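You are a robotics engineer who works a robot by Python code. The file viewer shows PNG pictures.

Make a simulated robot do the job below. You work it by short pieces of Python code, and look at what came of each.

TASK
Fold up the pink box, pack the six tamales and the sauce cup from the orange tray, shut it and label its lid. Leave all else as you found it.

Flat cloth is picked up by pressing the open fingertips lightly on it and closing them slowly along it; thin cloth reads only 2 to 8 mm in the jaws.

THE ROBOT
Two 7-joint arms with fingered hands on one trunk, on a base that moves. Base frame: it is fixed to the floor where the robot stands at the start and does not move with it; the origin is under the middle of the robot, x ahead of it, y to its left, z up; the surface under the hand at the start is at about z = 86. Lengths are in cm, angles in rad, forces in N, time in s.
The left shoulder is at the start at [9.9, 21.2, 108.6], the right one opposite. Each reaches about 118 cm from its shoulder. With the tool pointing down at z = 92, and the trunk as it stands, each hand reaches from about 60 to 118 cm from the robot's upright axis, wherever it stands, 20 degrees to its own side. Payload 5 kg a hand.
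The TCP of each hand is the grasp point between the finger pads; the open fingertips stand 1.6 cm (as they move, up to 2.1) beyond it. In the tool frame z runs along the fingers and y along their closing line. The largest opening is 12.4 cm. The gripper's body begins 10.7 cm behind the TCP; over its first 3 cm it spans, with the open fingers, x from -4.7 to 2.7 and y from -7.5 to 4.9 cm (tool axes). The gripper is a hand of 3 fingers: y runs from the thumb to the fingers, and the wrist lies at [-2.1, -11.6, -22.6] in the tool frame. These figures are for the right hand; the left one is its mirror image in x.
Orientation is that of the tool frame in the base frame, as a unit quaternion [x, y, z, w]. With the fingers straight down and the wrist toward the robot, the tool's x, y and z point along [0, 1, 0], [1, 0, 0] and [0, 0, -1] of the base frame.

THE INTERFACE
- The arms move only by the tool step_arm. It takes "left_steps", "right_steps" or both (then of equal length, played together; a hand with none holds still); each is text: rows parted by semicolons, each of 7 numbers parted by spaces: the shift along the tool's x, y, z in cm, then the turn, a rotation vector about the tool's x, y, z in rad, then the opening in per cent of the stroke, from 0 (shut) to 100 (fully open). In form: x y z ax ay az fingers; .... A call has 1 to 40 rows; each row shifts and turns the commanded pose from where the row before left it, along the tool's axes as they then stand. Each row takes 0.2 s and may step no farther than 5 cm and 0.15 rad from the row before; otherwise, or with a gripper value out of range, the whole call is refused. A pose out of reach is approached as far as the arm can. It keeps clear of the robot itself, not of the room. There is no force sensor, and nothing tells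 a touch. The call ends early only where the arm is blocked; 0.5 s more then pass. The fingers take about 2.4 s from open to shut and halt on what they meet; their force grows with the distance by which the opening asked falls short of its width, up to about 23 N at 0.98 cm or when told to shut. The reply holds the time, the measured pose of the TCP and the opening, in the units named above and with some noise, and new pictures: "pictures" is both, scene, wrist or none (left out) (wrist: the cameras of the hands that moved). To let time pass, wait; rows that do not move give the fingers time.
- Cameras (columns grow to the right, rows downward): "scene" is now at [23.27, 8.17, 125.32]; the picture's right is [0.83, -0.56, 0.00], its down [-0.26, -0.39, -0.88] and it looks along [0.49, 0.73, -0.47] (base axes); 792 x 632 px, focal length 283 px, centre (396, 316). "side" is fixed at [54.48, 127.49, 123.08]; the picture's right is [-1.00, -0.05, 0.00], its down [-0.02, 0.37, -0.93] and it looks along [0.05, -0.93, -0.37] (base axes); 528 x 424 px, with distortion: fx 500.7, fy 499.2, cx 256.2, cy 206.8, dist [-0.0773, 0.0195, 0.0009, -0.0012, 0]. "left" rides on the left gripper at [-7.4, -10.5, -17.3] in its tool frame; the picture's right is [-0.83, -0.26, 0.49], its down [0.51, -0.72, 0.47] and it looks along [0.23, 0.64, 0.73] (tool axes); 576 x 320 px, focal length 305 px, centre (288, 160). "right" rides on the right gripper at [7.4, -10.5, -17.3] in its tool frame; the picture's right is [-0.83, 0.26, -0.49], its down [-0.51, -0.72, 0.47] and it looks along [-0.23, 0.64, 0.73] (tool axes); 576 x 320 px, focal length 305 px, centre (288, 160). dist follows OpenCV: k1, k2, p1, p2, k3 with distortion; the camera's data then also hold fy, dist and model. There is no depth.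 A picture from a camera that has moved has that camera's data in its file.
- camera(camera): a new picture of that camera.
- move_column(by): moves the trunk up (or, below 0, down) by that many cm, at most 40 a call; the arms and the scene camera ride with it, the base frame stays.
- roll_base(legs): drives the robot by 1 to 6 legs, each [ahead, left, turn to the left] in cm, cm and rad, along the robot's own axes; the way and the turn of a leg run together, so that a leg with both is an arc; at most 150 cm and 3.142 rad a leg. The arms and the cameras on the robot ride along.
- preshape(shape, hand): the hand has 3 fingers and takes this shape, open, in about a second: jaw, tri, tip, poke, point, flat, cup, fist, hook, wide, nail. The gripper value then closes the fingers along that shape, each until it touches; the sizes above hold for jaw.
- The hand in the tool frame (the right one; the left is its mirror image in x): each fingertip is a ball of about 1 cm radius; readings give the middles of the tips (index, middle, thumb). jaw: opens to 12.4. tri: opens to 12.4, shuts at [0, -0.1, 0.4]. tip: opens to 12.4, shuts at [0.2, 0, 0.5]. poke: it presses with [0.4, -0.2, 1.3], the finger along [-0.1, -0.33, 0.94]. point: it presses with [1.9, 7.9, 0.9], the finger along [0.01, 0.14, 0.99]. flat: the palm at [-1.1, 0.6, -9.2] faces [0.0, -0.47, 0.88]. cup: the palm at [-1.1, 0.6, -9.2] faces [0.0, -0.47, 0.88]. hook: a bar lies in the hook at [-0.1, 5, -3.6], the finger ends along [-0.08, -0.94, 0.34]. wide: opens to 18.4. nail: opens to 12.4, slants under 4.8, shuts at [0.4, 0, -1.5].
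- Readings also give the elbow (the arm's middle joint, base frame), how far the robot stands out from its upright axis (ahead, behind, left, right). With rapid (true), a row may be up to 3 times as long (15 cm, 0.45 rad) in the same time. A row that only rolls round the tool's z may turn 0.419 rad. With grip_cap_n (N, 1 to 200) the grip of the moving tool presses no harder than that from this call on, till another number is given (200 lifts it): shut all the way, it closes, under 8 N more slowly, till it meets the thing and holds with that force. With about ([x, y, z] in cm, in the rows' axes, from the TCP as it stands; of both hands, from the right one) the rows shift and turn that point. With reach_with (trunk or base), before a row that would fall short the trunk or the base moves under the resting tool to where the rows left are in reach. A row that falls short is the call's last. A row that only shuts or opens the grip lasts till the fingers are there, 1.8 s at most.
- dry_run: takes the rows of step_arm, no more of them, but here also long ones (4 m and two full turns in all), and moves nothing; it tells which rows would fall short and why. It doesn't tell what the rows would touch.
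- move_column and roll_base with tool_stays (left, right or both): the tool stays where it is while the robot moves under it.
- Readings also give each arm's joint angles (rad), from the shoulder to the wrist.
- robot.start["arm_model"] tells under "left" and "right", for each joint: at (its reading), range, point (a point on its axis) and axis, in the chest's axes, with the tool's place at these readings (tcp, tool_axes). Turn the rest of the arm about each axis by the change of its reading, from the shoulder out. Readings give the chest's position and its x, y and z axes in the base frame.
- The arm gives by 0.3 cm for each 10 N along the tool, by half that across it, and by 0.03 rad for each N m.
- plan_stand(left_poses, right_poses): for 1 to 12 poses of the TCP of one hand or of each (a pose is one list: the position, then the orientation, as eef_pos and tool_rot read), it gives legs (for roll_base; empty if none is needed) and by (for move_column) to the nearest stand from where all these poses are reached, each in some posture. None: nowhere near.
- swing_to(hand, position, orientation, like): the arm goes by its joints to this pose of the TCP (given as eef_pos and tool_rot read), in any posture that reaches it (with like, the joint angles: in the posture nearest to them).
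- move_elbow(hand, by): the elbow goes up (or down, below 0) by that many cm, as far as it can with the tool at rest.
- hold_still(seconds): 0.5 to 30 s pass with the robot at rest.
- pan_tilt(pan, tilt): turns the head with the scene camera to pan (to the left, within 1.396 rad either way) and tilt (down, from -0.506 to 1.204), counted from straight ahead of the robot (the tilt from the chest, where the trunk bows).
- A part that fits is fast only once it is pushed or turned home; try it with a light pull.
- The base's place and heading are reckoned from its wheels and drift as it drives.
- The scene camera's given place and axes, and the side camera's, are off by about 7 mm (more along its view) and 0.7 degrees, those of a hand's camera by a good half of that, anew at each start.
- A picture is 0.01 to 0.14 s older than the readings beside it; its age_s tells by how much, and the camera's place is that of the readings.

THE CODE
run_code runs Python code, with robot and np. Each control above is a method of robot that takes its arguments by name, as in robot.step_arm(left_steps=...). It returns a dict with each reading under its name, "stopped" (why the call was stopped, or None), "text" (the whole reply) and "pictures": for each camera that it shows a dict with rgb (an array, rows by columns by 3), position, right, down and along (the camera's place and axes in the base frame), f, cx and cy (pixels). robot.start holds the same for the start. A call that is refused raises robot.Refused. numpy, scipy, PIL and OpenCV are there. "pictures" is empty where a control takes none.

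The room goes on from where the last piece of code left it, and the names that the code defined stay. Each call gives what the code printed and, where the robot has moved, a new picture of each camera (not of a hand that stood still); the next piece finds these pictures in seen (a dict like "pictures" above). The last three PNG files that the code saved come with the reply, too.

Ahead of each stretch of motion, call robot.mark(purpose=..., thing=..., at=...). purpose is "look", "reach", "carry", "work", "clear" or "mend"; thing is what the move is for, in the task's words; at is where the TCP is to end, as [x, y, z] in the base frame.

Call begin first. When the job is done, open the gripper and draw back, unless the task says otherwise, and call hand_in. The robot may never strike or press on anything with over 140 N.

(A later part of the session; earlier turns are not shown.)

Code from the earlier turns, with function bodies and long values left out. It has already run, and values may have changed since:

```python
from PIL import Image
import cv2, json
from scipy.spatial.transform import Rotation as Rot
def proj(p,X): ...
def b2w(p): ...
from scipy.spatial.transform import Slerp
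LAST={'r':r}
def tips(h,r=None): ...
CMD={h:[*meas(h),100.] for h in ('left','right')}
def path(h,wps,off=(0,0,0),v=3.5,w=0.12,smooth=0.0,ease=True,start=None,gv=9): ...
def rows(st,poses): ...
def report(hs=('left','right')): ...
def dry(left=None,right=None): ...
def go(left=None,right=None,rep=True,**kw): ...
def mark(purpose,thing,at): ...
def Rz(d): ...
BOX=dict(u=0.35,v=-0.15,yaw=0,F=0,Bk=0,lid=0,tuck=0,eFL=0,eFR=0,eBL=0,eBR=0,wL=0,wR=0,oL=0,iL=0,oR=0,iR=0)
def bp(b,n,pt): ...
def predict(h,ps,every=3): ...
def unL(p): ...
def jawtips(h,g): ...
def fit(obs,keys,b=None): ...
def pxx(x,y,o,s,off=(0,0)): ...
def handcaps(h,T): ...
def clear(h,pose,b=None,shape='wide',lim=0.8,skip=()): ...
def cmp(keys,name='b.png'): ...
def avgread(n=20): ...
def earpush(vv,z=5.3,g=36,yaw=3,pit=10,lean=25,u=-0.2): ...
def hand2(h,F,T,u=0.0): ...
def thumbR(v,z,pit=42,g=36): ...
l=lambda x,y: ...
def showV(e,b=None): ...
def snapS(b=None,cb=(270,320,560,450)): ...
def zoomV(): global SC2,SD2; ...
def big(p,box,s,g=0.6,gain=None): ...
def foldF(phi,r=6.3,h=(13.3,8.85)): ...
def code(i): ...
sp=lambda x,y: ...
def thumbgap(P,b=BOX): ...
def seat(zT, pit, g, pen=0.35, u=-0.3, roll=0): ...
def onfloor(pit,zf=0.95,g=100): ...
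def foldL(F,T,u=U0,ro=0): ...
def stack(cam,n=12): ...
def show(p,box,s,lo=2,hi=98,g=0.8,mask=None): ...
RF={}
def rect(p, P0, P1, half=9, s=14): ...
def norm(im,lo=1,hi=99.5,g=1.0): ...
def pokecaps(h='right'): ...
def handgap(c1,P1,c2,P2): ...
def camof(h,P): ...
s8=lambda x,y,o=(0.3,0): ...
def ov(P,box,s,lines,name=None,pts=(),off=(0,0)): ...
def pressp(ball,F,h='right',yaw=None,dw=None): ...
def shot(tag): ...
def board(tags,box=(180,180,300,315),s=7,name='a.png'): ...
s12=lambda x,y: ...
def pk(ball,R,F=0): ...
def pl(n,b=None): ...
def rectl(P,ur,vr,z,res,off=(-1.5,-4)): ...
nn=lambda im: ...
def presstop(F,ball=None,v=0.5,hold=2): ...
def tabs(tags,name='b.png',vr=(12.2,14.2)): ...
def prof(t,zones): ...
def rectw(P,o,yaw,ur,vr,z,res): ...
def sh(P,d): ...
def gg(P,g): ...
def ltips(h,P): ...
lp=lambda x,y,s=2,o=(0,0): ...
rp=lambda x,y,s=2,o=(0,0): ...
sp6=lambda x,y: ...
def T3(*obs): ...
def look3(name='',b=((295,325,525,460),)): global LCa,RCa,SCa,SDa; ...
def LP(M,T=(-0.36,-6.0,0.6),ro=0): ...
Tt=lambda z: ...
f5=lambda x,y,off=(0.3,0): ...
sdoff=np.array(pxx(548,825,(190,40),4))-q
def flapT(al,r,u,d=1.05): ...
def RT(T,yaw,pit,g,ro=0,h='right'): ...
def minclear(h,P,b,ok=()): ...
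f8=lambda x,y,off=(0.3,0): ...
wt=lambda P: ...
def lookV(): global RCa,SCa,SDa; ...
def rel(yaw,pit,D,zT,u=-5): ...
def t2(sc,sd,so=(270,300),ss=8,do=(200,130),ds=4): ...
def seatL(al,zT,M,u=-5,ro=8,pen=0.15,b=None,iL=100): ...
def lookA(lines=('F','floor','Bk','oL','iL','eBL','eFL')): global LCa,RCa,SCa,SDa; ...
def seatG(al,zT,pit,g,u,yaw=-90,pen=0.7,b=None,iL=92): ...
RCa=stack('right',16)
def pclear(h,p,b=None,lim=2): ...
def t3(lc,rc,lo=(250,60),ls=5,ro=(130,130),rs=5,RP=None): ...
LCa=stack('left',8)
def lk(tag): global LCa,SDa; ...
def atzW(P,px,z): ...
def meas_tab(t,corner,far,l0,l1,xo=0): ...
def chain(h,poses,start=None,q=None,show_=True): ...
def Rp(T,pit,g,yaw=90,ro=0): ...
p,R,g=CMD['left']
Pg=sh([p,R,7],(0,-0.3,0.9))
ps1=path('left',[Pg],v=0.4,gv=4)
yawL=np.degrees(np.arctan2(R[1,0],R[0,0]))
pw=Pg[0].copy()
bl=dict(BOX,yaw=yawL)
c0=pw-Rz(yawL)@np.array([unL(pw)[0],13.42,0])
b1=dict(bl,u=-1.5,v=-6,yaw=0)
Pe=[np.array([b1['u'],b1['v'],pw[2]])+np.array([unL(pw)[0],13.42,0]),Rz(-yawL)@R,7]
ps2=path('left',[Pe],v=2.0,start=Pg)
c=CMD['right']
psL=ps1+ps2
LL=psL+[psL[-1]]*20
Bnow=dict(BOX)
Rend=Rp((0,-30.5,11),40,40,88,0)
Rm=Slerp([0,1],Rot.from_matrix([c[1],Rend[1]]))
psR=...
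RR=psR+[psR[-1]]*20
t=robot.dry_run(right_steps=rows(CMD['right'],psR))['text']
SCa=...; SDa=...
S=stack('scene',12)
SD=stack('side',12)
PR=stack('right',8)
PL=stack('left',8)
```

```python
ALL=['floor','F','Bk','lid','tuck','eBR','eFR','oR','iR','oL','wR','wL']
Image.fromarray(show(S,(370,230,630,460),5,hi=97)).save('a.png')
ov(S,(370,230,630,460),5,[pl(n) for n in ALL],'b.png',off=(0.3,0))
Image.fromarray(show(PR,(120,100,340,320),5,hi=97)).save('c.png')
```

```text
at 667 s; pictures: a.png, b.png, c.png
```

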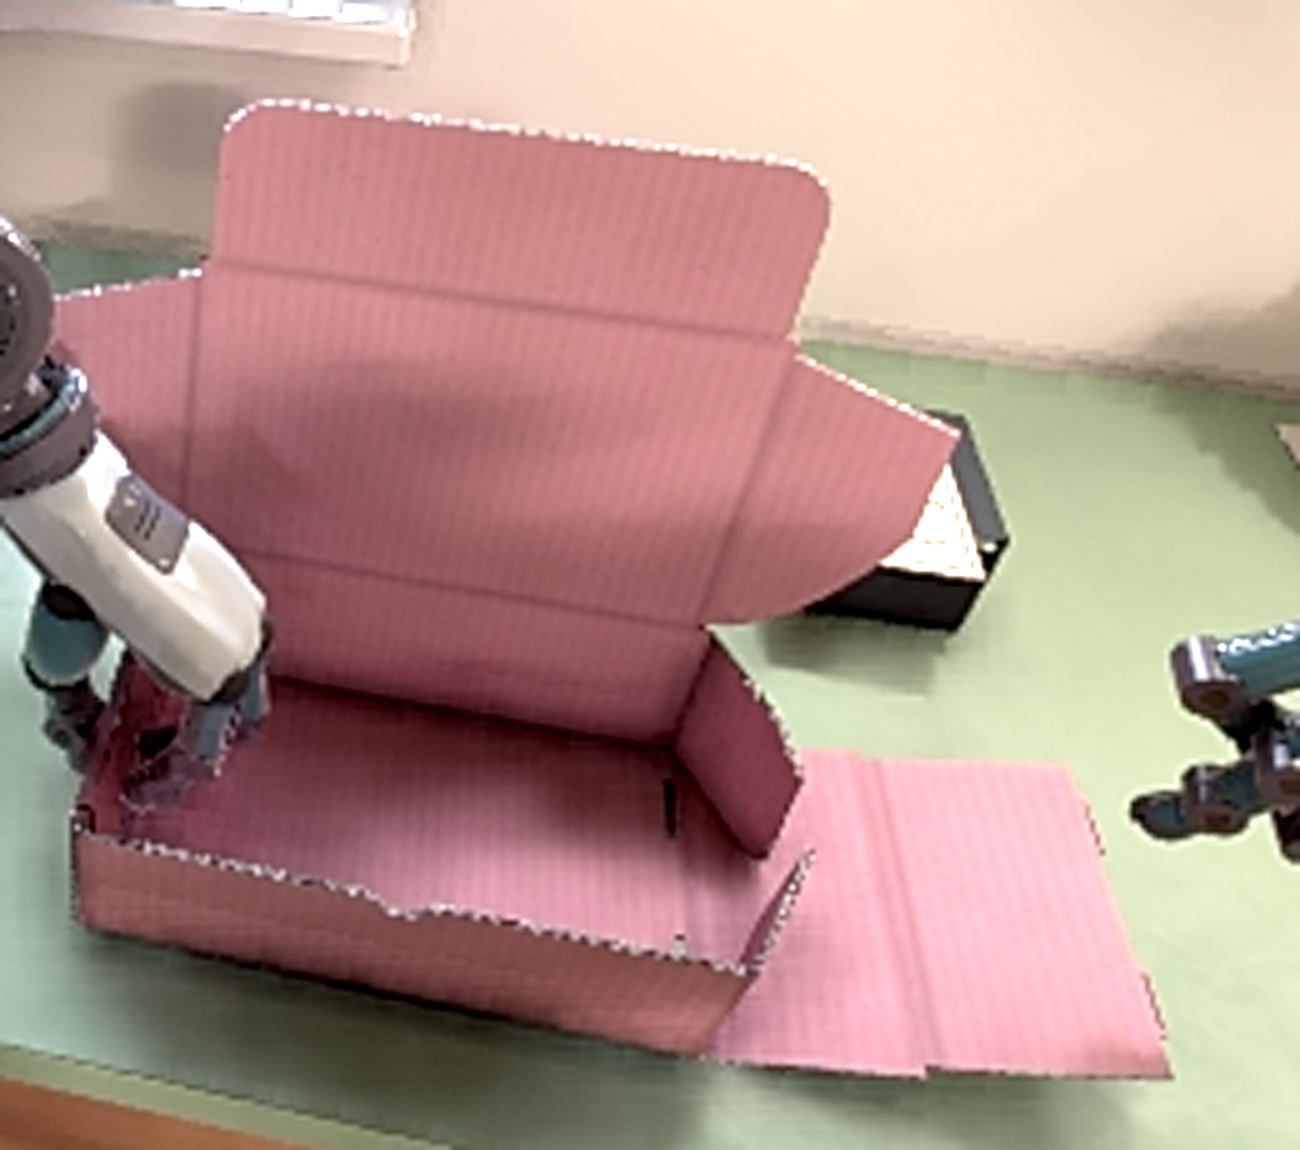

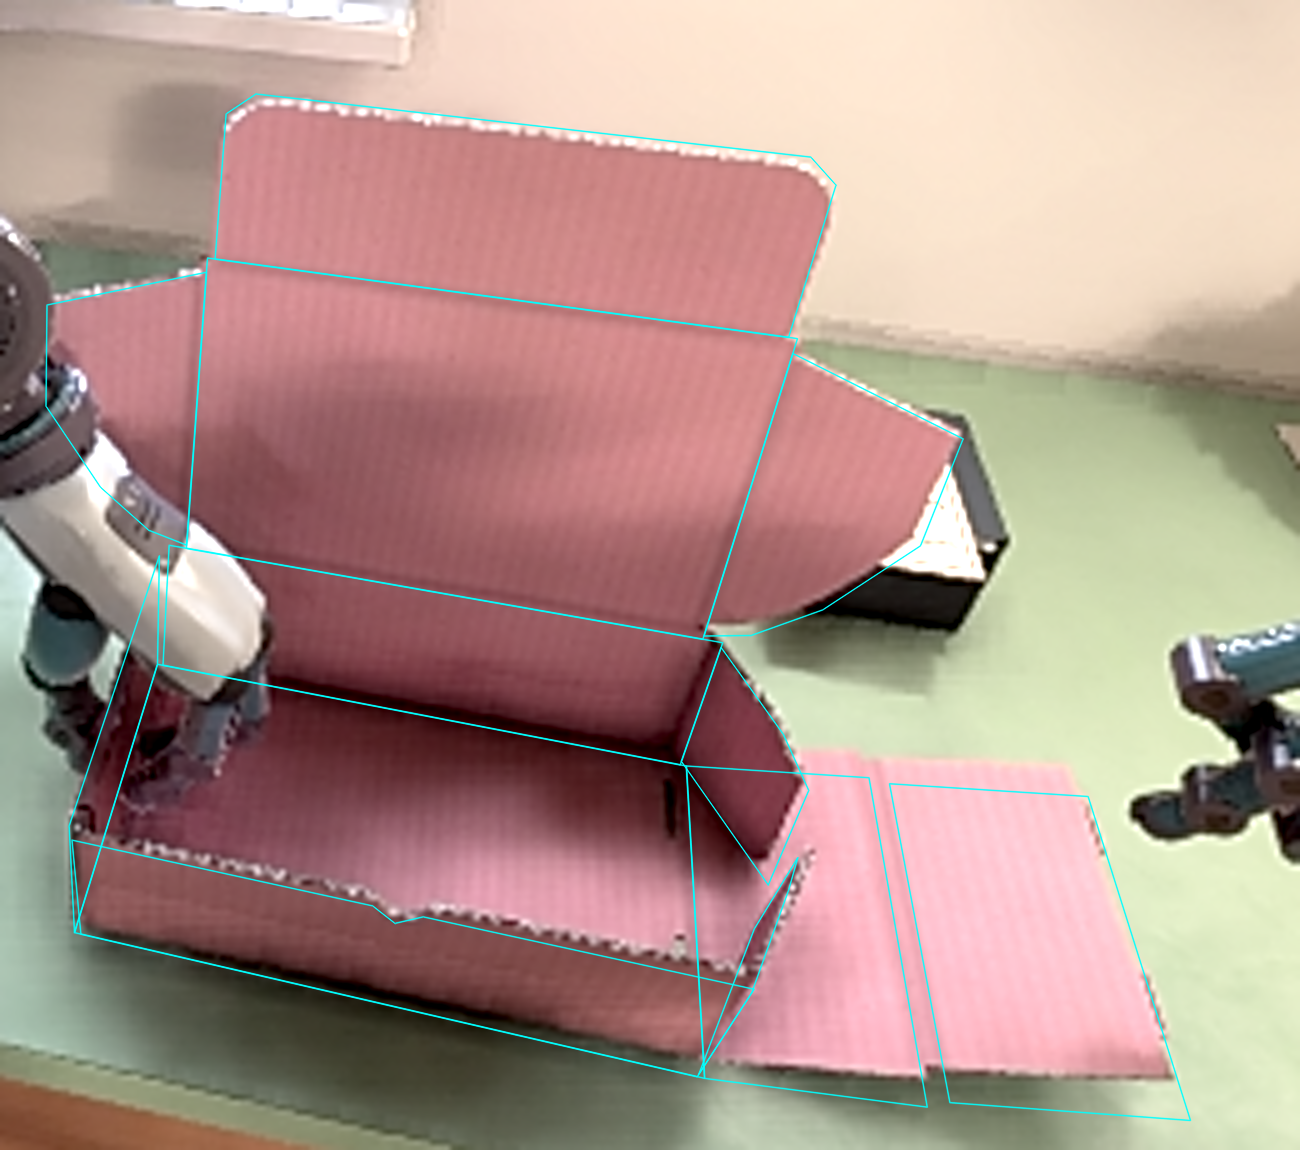

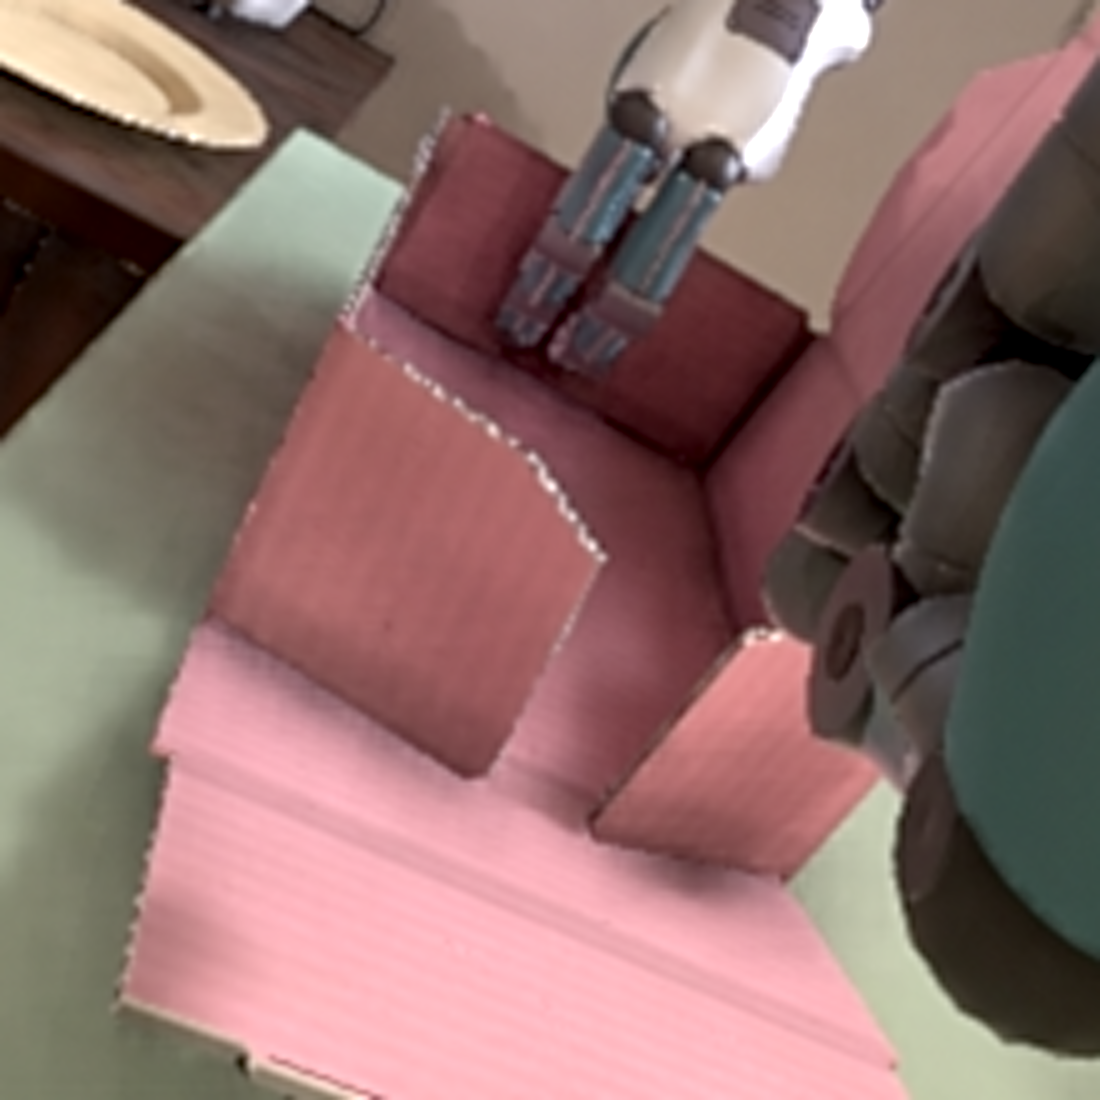

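```python
sc=lambda x,y:pxx(x,y,(370,230),5,(0.3,0))
rc=lambda x,y:pxx(x,y,(120,100),5,(-1.5,-4))
sd=lambda x,y:pxx(x,y,(0,0),2,(5,0.3))
obs=[(S,('F',(-8.3,13.45)),sc(78,836)),(S,('F',(-8.3,-13.45)),sc(752,972)),(S,('F',(-7.3,0)),sc(400,914)),(S,('floor',(-8.3,13.6)),sc(80,922)),(S,('floor',(-8.3,-13.6)),sc(703,1057)),
(S,('floor',(8.1,-13.45)),sc(676,750)),(S,('lid',(0,-12.55)),sc(702,625)),(S,('lid',(16,-12.55)),sc(797,342)),(S,('lid',(16,12.55)),sc(206,263)),
(S,('oR',(-8.2,-8.3)),sc(926,1078)),(S,('oR',(8.2,-8.3)),sc(857,750)),(S,('iR',(-7.6,-8.15)),sc(1172,1077)),(S,('iR',(7.6,-8.15)),sc(1069,767)),
(S,('eBR',(6.6,-7.5)),sc(803,778)),(S,('eBR',(0.25,-7.5)),sc(765,858)),(S,('eFR',(-6.6,-7.5)),sc(812,848)),
(PR,('F',(-8.3,-13.45)),rc(343,322)),(PR,('eFR',(-6.6,-7.5)),rc(606,558)),(PR,('eFR',(-0.25,-7.5)),rc(482,782)),(PR,('eBR',(0.25,-7.5)),rc(590,835)),(PR,('eBR',(6.6,-7.5)),rc(745,635)),
(PR,('oR',(-8.2,-8.3)),rc(153,750)),(PR,('oR',(8.2,-8.3)),rc(895,1062)),(PR,('iR',(-7.6,-8.15)),rc(118,1000)),(PR,('floor',(-8.3,-13.6)),rc(200,622)),(PR,('F',(-8.3,13.45)),rc(447,110)),
(SD,('floor',(8.3,13.8)),sd(584,526)),(SD,('floor',(-8.3,13.8)),sd(771,497)),(SD,('oL',(-8.3,8.4)),sd(783,398)),(SD,('oL',(8.3,8.4)),sd(583,425))]
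k1=['u','v','yaw','F','Bk','lid','eFR','eBR','oR','iR']
f1=fit(obs,k1);f2=fit(obs,k1+['roll','z','pit'])
for f in (f1,f2):
    bb=dict(BOX,**f);print(np.array([proj(p,b2w(bp(bb,*m)))-np.array(px) for p,m,px in obs]).round(1).tolist())
```

```text
{'u': -0.7, 'v': -5.9, 'yaw': 1.5, 'F': 85.4, 'Bk': 85.1, 'lid': -0.2, 'eFR': 67.1, 'eBR': 64.1, 'oR': 15.8, 'iR': 1.5} res 2.7
{'u': -0.7, 'v': -5.8, 'yaw': 1.5, 'F': 85.4, 'Bk': 85.0, 'lid': 0.3, 'eFR': 67.4, 'eBR': 64.1, 'oR': 16.3, 'iR': 1.6, 'roll': 0.5, 'z': 0.1, 'pit': -0.3} res 2.6
[[-0.1, -0.5], [0.7, -1.5], [0.1, -1.2], [0.4, 1.2], [-0.1, -0.4], [-0.6, -0.5], [-1.5, -0.2], [-1.3, -0.7], [-2.2, 0.5], [-0.0, -1.9], [0.4, -0.5], [2.7, -1.6], [1.3, -2.4], [-0.9, -1.7], [-1.2, 0.6], [-2.1, -1.2], [0.7, -2.3], [-1.6, -1.4], [-2.4, 0.7], [-1.9, 1.6], [0.9, -0.2], [-1.0, -0.1], [0.8, 0.6], [-0.3, 0.7], [-2.3, -0.2], [-1.2, -1.6], [-1.3, 0.1], [-1.4, 0.2], [-2.7, 2.6], [0.3, 0.9]]
[[-0.1, -0.9], [0.6, -1.2], [0.0, -1.2], [0.1, 0.6], [-0.6, -0.4], [-0.9, -0.7], [-1.5, -0.3], [-0.5, -0.3], [-1.7, -0.1], [-0.6, -1.8], [0.1, -0.7], [2.1, -1.6], [0.9, -2.6], [-1.0, -1.7], [-1.5, 0.5], [-2.4, -1.1], [0.2, -1.8], [-1.9, -1.1], [-2.3, 0.7], [-1.8, 1.6], [0.9, 0.0], [-1.1, 0.3], [0.8, 0.1], [-0.4, 0.6], [-2.2, 0.1], [-0.9, -2.4], [-1.2, -1.2], [-1.2, -0.5], [-2.6, 1.5], [0.5, -0.7]]
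at 667 s; pictures: none, as the robot has not moved
```

```python
BOX.update(f1);BOX['v']=-5.85
import linecache
ks=[k for k in linecache.cache if 'piece' in k.lower() or k.startswith('<')]
print(len(ks),ks[-5:])
```

```text
0 []
at 667 s; pictures: none, as the robot has not moved
```

```python
print(ltips('left',CMD['left']),[unL(t).round(2) for t in tips('left')])
ro=6
LA=LP((1.27,-18.8,5.6),(-0.3,-5.7,4.2),ro);LB=LP((1.27,-18.4,3.3),(-0.3,-5.3,1.8),ro);LC=LP((1.27,-14.6,3.2),(-0.3,-1.5,1.7),ro)
for P in (LA,LB,LC): print(round(P[2],1),ltips('left',P),clear('left',P,shape='jaw',lim=2.5))
p,R,g=CMD['left']
L1=[p+[0,0,0.8],R,34];L2=[p+[0.3,-1.0,8.5],R,50];L3=sh(LA,(0,2.5,7.0));L4=sh(LA,(0,0,4.0))
psL=path('left',[L1,L2,L3,L4,LA],v=3.0,w=0.1,gv=12,smooth=0.5)
print(len(psL),[minclear('left',q,BOX) for q in psL])
predict('left',psL+[LB,LC],4)
RA=Rp((1.5,-28.8,7.2),28,26);RBp=Rp((1.5,-29.3,1.5),28,26)
for P in (RA,RBp): print(ltips('right',P),clear('right',P,shape='jaw',lim=1.5),handgap(handcaps('right',jawtips('right',26)),P,handcaps('left',jawtips('left',90)),LA))
```

```text
[[-2.6, 12.0, 2.8], [-0.2, 11.9, 2.8], [-1.7, 14.9, 3.4]] [array([-2.47, 11.98,  3.15]), array([ 0.07, 11.86,  3.21]), array([-1.42, 14.85,  3.7 ])]
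90.1 [[-1.1, -18.8, 5.4], [1.3, -18.8, 5.6], [-0.3, -5.7, 4.2]] {'f0-eFR': 1.3, 'f0-eBR': 2.4, 'f0-oR': 2.48, 'f1-eBR': 0.93}
90.1 [[-1.1, -18.4, 3.1], [1.3, -18.4, 3.3], [-0.3, -5.3, 1.8]] {'f0-eFR': 0.88, 'f0-eBR': 2.03, 'f0-oR': 0.38, 'f0-sR': 2.3, 'f0-table': 2.05, 'f1-eBR': 0.49, 'f1-eFR': 2.22, 'f1-oR': 0.62, 'f1-sR': 2.38, 'f1-table': 2.3, 'th1-floor': 2.5, 'th2-floor': 0.51, 'th2-table': 0.8}
90.1 [[-1.1, -14.6, 3.0], [1.3, -14.6, 3.2], [-0.3, -1.5, 1.7]] {'f0-eBR': 2.23, 'f0-eFR': -0.38, 'f0-floor': 1.8, 'f0-oR': 1.32, 'f0-table': 1.95, 'f1-eBR': 0.46, 'f1-eFR': 1.47, 'f1-floor': 2.03, 'f1-oR': 1.56, 'f1-table': 2.2, 'th1-floor': 2.4, 'th2-floor': 0.41, 'th2-table': 0.7}
17 [(0.01, 'f0-iL'), (0.51, 'f0-iL'), (1.27, 'f0-iL'), (1.63, 'th2-oL'), (1.85, 'th2-oL'), (2.83, 'th2-sL'), (2.58, 'th2-sL'), (3.0, 'th2-sL'), (4, None), (4, None), (4, None), (4, None), (3.72, 'f0-eFR'), (2.71, 'f0-eFR'), (1.25, 'f1-eBR'), (0.94, 'f1-eBR'), (0.93, 'f1-eBR')]
0 [-2.8  7.4  3.7] [ 1.26  0.83 -1.    1.93  1.45 -1.33 -0.65] e 0.00 m 0.58 bulb,elb,wr [-9. 27. 25.] [-29.  49.  22.] [-1. 16. 28.]
4 [-2.6  6.7  9.5] [ 1.34  0.83 -0.98  1.96  1.5  -1.4  -0.59] e 0.00 m 0.55 bulb,elb,wr [-8. 26. 30.] [-28.  49.  24.] [-0. 15. 33.]
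8 [-1.8 -2.8 12.1] [ 1.36  0.69 -0.98  1.96  1.44 -1.34 -0.48] e 0.00 m 0.55 bulb,elb,wr [-7. 20. 31.] [-24.  44.  22.] [-1.  8. 35.]
12 [ -0.9 -14.5  12.1] [ 1.35  0.52 -1.01  1.92  1.3  -1.21 -0.4 ] e 0.00 m 0.59 bulb,elb,wr [-6. 11. 29.] [-21.  36.  19.] [-1. -1. 34.]
16 [ -0.8 -18.1   5.3] [ 1.28  0.46 -1.07  1.85  1.21 -1.13 -0.43] e 0.00 m 0.66 bulb,elb,wr [-7.  8. 23.] [-21.  34.  16.] [-1. -4. 27.]
18 [ -0.9 -13.9   2.8] [ 1.23  0.54 -1.05  1.87  1.25 -1.09 -0.51] e 0.00 m 0.64 bulb,elb,wr [-8. 12. 21.] [-24.  37.  16.] [-1.  0. 24.]
[[0.7, -24.1, 9.6], [3.0, -24.1, 9.6], [1.5, -28.8, 7.2]] {'th2-iR': 1.34} (1.76, 'f0/f1')
[[0.7, -24.6, 3.9], [3.0, -24.6, 3.9], [1.5, -29.3, 1.5]] {'f0-sR': 1.34, 'f0-iR': -0.55, 'f1-sR': 1.34, 'f1-iR': -0.55, 'th0-iR': 1.35, 'th1-iR': 0.8, 'th2-iR': 1.27, 'th2-table': 0.5} (1.53, 'f0/f1')
at 667 s; pictures: none, as the robot has not moved
```

```python
RA=Rp((1.5,-29.3,7.4),30,26)
mark('reach','right side flap of the pink box',RA[0])
LAST['r']=robot.preshape(shape='jaw',hand='right');CMD['right'][2]=100
LAST['r']=robot.move_elbow(hand='right',by=-16);print(LAST['r']['stopped'])
report(('right',))
psR=path('right',[gg(RA,26)],v=1.0,w=0.04,gv=7)
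print(len(psR),[minclear('right',q,BOX) for q in psR])
predict('right',psR,5)
dry(left=psL,right=psR)
```

```text
None
right tcp [ -1.34 -34.25  13.39] err [ 0.08 -0.22 -0.2 ] rot err [-0.16  0.04 -0.13] w 11.73 elbow [-42. -70.  27.] q [ 1.01  1.16 -0.74  1.66 -0.56  1.18  1.61]
   tips [[-1.98, -28.7, 17.35], [0.5, -28.39, 17.67], [-1.55, -39.62, 8.59]]
13 [(3.56, 'th2-iR'), (3.37, 'th2-iR'), (3.11, 'th2-iR'), (2.84, 'th2-iR'), (2.57, 'th2-iR'), (2.32, 'th2-iR'), (2.08, 'th2-iR'), (1.85, 'th2-iR'), (1.66, 'th2-iR'), (1.52, 'th2-iR'), (1.43, 'th2-iR'), (1.4, 'th2-iR'), (1.39, 'th2-iR')]
0 [ -1.3 -34.   13.5] [ 1.02  1.16 -0.75  1.66 -0.57  1.18  1.61] e 0.00 m 0.83 bulb,elb,wr [-13. -62.  24.] [-42. -70.  27.] [  0. -57.  23.]
5 [ -0.1 -33.5  11.5] [ 1.08  1.12 -0.79  1.63 -0.66  1.2   1.65] e 0.00 m 0.80 bulb,elb,wr [-11. -61.  24.] [-41. -69.  26.] [  2. -56.  23.]
10 [  1.2 -33.1   9.5] [ 1.13  1.08 -0.84  1.59 -0.76  1.23  1.68] e 0.00 m 0.78 bulb,elb,wr [ -9. -60.  23.] [-39. -68.  26.] [  4. -55.  23.]
12 [  1.5 -33.    9.1] [ 1.14  1.07 -0.85  1.58 -0.78  1.24  1.68] e 0.00 m 0.77 bulb,elb,wr [ -9. -59.  23.] [-38. -67.  25.] [  4. -54.  23.]
left 17 every row is in reach
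left fingertips at the last pose, as now bent (base frame): [[54.3, 28.8, 90.8], [56.5, 29.8, 91.2], [54.0, 32.0, 90.8]]
right 13 every row is in reach
right fingertips at the last pose, as now bent (base frame): [[58.5, 22.4, 98.1], [60.7, 23.6, 98.3], [63.5, 11.2, 91.3]]
at 672 s; pictures: scene, right, side
```

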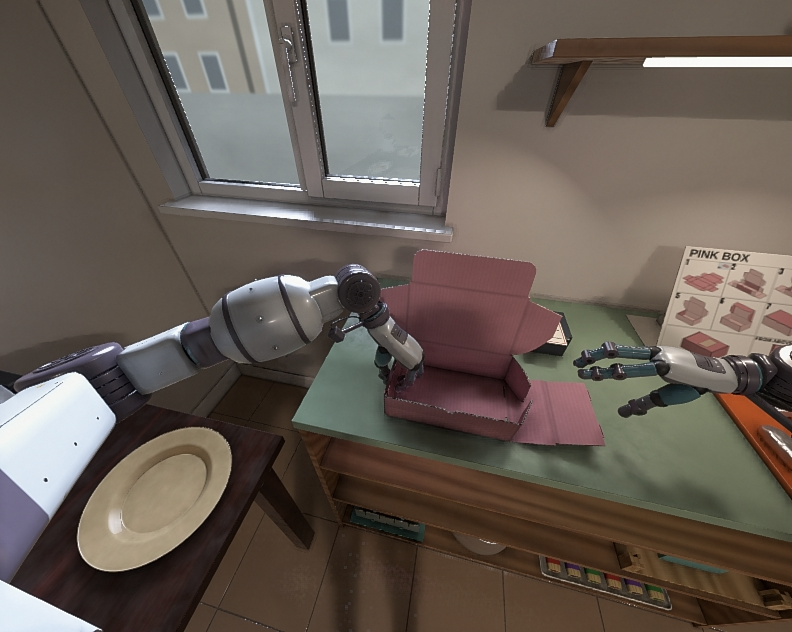

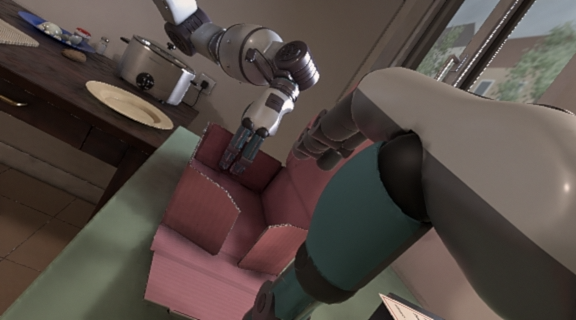

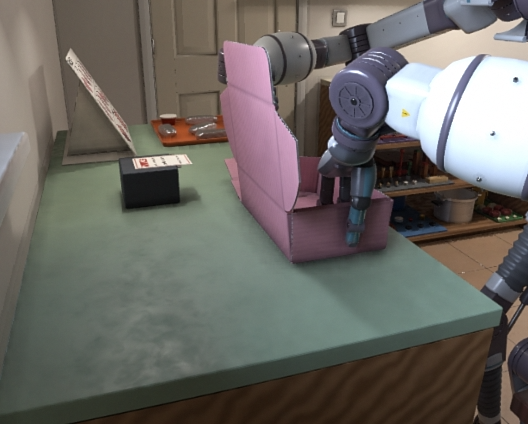

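```python
L4=sh(LA,(0,0,3.6))
psL=path('left',[L1,L2,L3,L4],v=3.0,w=0.1,gv=12,smooth=0.5)
psL=[gg(CMD['left'],22)]+psL
psL[1][2]=max(psL[1][2],26);psL[2][2]=max(psL[2][2],30)
print([round(p[2]) for p in psL])
mark('reach','right ears of the pink box',L4[0])
go(left=psL,right=psR)
def lookB(lines=('F','floor','Bk','oR','iR','eBR','eFR'),rb=(100,60,420,320),lb=(100,0,420,260)):
    global SCa,SDa,LCa,RCa
    SCa=stack('scene',8);SDa=stack('side',6);LCa=stack('left',8);RCa=stack('right',8)
    tp=[unL(t) for t in list(tips('left'))+list(tips('right'))]
    ln=[pl(n) for n in lines]
    ov(SCa,(370,300,630,470),5,ln,name='a.png',off=(0.3,0),pts=tp)
    ov(RCa,rb,4,ln,name='b.png',off=(-1.5,-4),pts=tp)
    Image.fromarray(np.hstack([ov(LCa,lb,3,ln,off=(-9,-10),pts=tp),cv2.resize(ov(SDa,(200,60,440,280),3,ln,off=sdoff,pts=tp),(850,3*(lb[3]-lb[1])))])).save('c.png')
    print('L',[t.round(2).tolist() for t in tp[:3]],'R',[t.round(2).tolist() for t in tp[3:]],LAST['r']['left_gripper_width'],LAST['r']['right_gripper_width'])
lookB()
```

```text
[22, 26, 30, 31, 38, 44, 50, 55, 61, 66, 71, 76, 82, 87, 90, 90, 90]
left tcp [ -0.52 -18.14   8.93] err [ 0.24 -0.02  0.06] rot err [0.21 0.17 0.01] w 11.2 elbow [-20.  34.  17.] q [ 1.32  0.45 -1.03  1.87  1.23 -1.18 -0.4 ]
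   tips [[-1.06, -24.56, 9.01], [1.24, -24.78, 9.27], [-0.63, -11.52, 7.92]]
right tcp [  1.56 -33.26   9.13] err [ 0.1  -0.29  0.03] rot err [ 0.11 -0.16 -0.29] w 3.32 elbow [-38. -67.  25.] q [ 1.14  1.07 -0.84  1.58 -0.78  1.24  1.68]
   tips [[0.71, -30.81, 9.99], [2.97, -30.75, 9.97], [1.65, -35.42, 7.61]]
L [[-0.8, -18.69, 9.01], [1.49, -18.98, 9.27], [-0.03, -5.67, 7.92]] R [[0.8, -24.99, 9.99], [3.06, -24.99, 9.97], [1.62, -29.62, 7.61]] 11.2 3.32
at 676 s; pictures: scene, right, left, side, a.png, b.png, c.png
```

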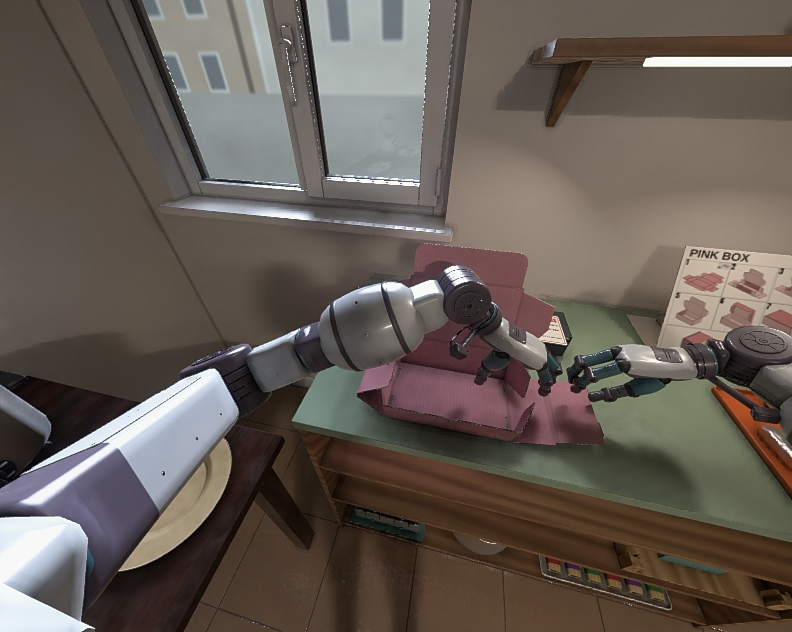

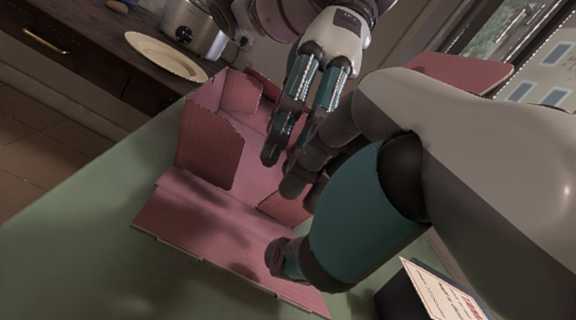

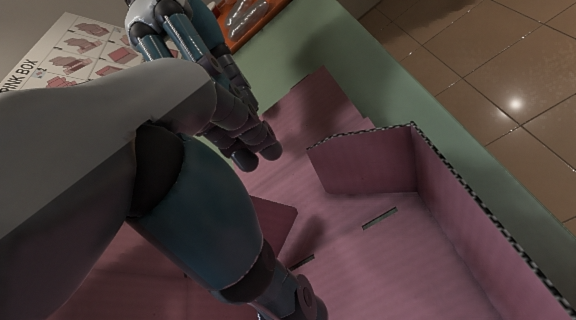

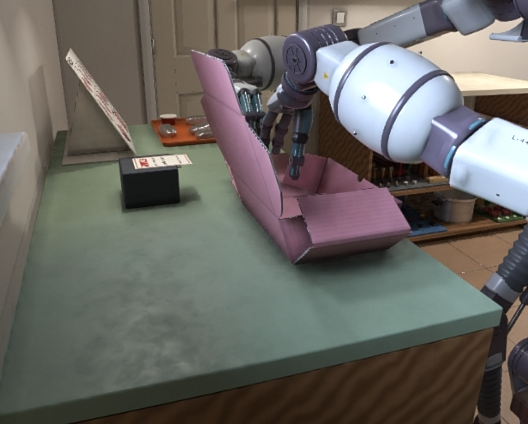

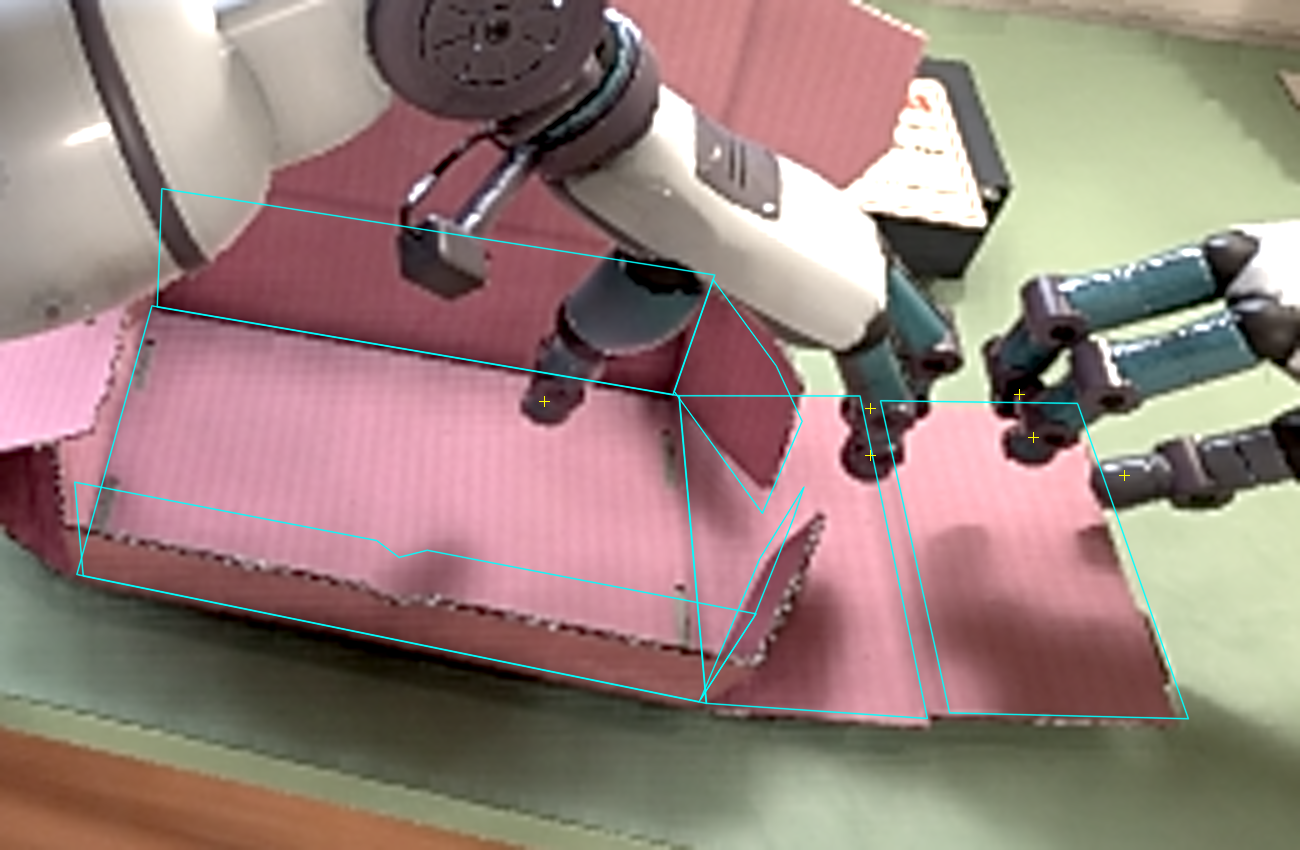

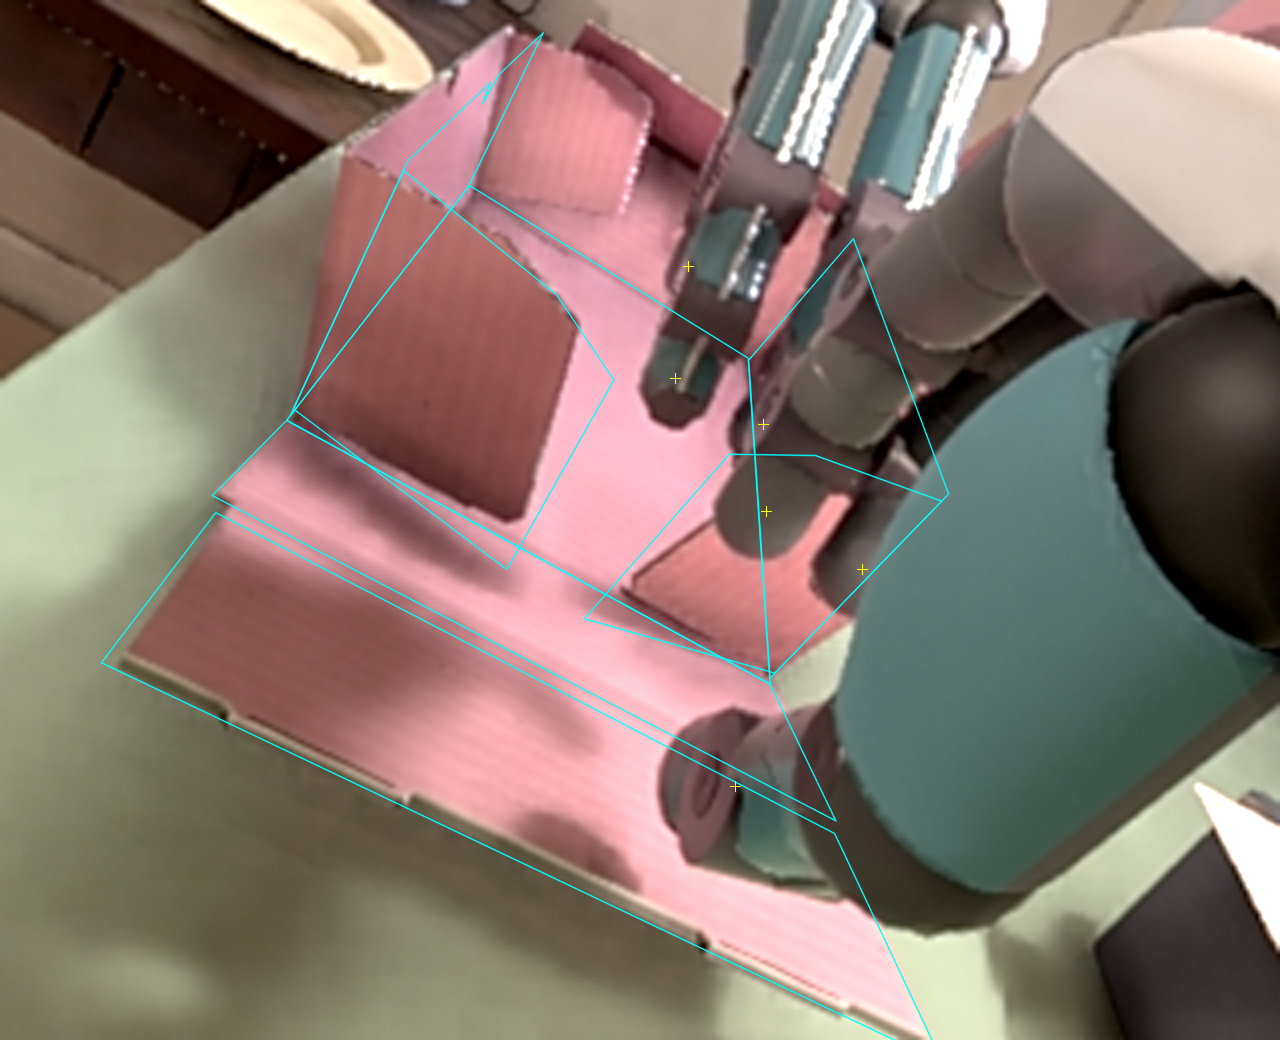

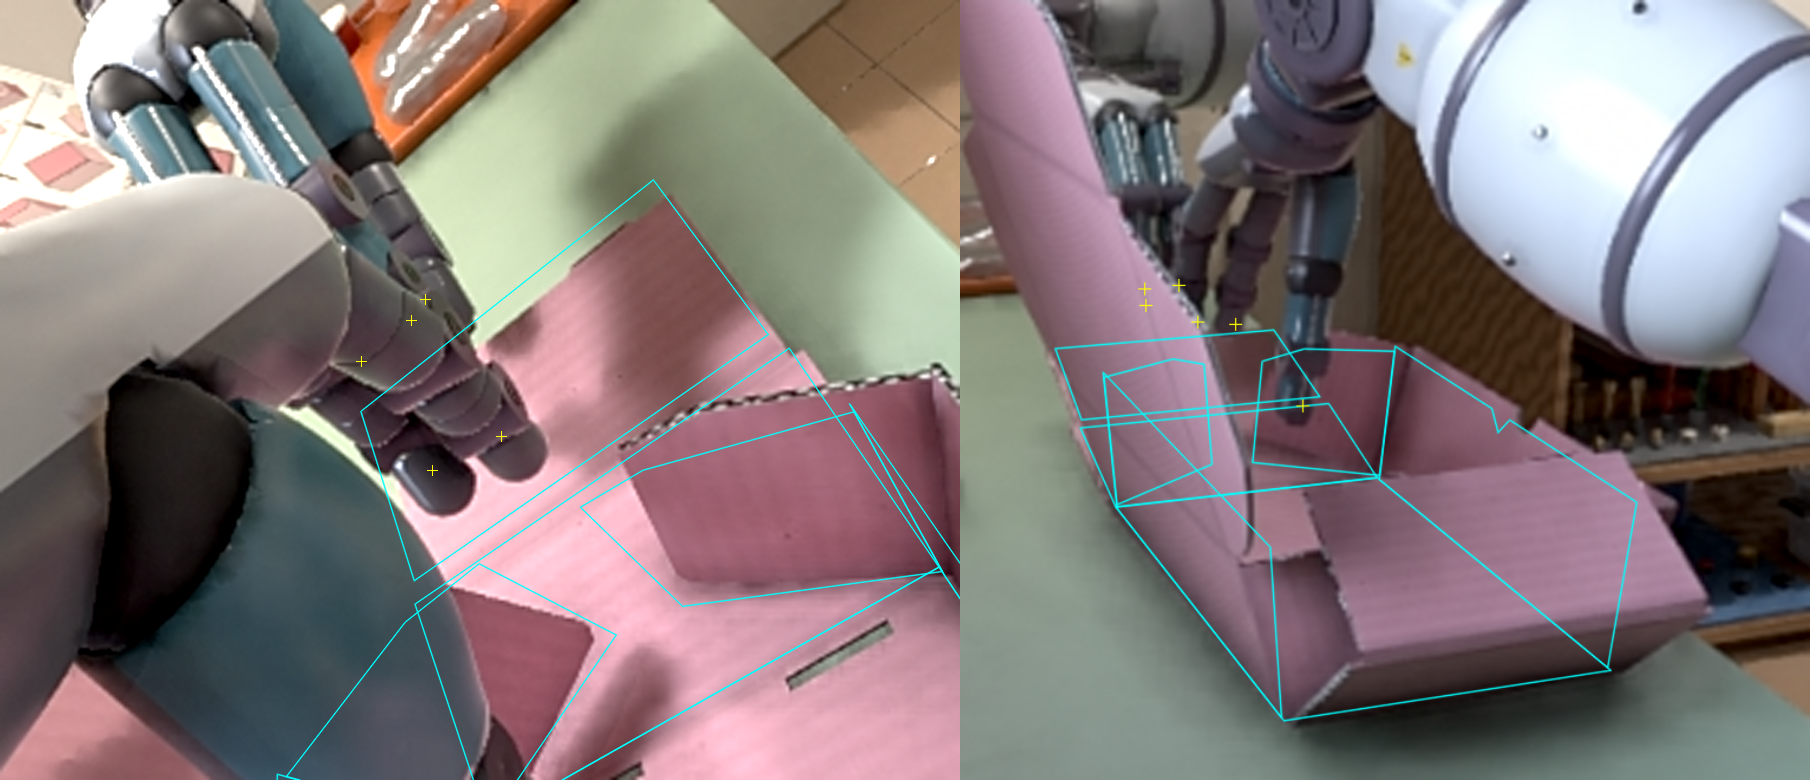

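```python
print(list(RF.keys()))
print(LAST['r']['text'][:1500])
a=show(PL,(260,90,400,200),8,hi=99)
Image.fromarray(a).save('a.png')
Image.fromarray(np.hstack([show(RF[t],(150,160,310,320),5,hi=97) for t in ('zc78','zd')])).save('b.png')
Image.fromarray(show(SDa,(260,170,430,280),8,hi=99)).save('c.png')
```

```text
['phi60', 'a', 'h', 'q20', 'q50', 's6', 's3', 's0', 't50', 't80', 'u6', 'e0', 'e1', 'e2', 'e3', 'e4', 'v0', 'v40', 'v80', 'w45', 'w30', 'w20', 'w12', 'w12b', 'x0', 'y0', 'y40', 'y55', 'z40', 'z22', 'z22b', 'z0', 'zo', 'z12', 'z45', 'z75', 'za', 'zb75', 'zb60', 'zc78', 'zd']
time: 675.6
left_eef_pos: [54.64, 30.63, 94.93]
left_tool_rot: [0.981, 0.18, 0.059, 0.039]
left_gripper_width: 11.2
left_shape: jaw
left_fingertips: [[-0.77, 6.38, 0.47], [1.54, 6.69, 0.48], [0.04, -6.69, 0.36]]
left_joint angles: [1.321, 0.445, -1.033, 1.869, 1.234, -1.183, -0.403]
left_elbow: [19.39, 73.24, 103.12]
right_eef_pos: [61.51, 17.0, 95.13]
right_tool_rot: [-0.169, 0.951, 0.256, -0.044]
right_gripper_width: 3.32
right_shape: jaw
right_fingertips: [[0.8, 2.57, 0.49], [-1.46, 2.56, 0.52], [-0.04, -2.63, 0.23]]
right_joint angles: [1.138, 1.072, -0.841, 1.581, -0.777, 1.236, 1.681]
right_elbow: [34.93, -28.08, 111.41]
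left joints allow a turn about the tool's z of: [2.967, -1.745]
right joints allow a turn about the tool's z of: [1.047, -4.887]
trunk travel left (down, up): [-47.6, 8.7]
robot x, y, heading: [-8.62, 22.32, 0.327]
stands out: [72.1, 26.0, 47.7, 70.7]
chest position: [-4.48, 23.68, 129.34]
chest axes: [[0.8727, 0.296, -0.3884], [-0.3211, 0.947, 0.0001], [0.3679, 0.1246, 0.9215]]
head pan, tilt: [0.25, 0.7]
at 676 s; pictures: a.png, b.png, c.png
```

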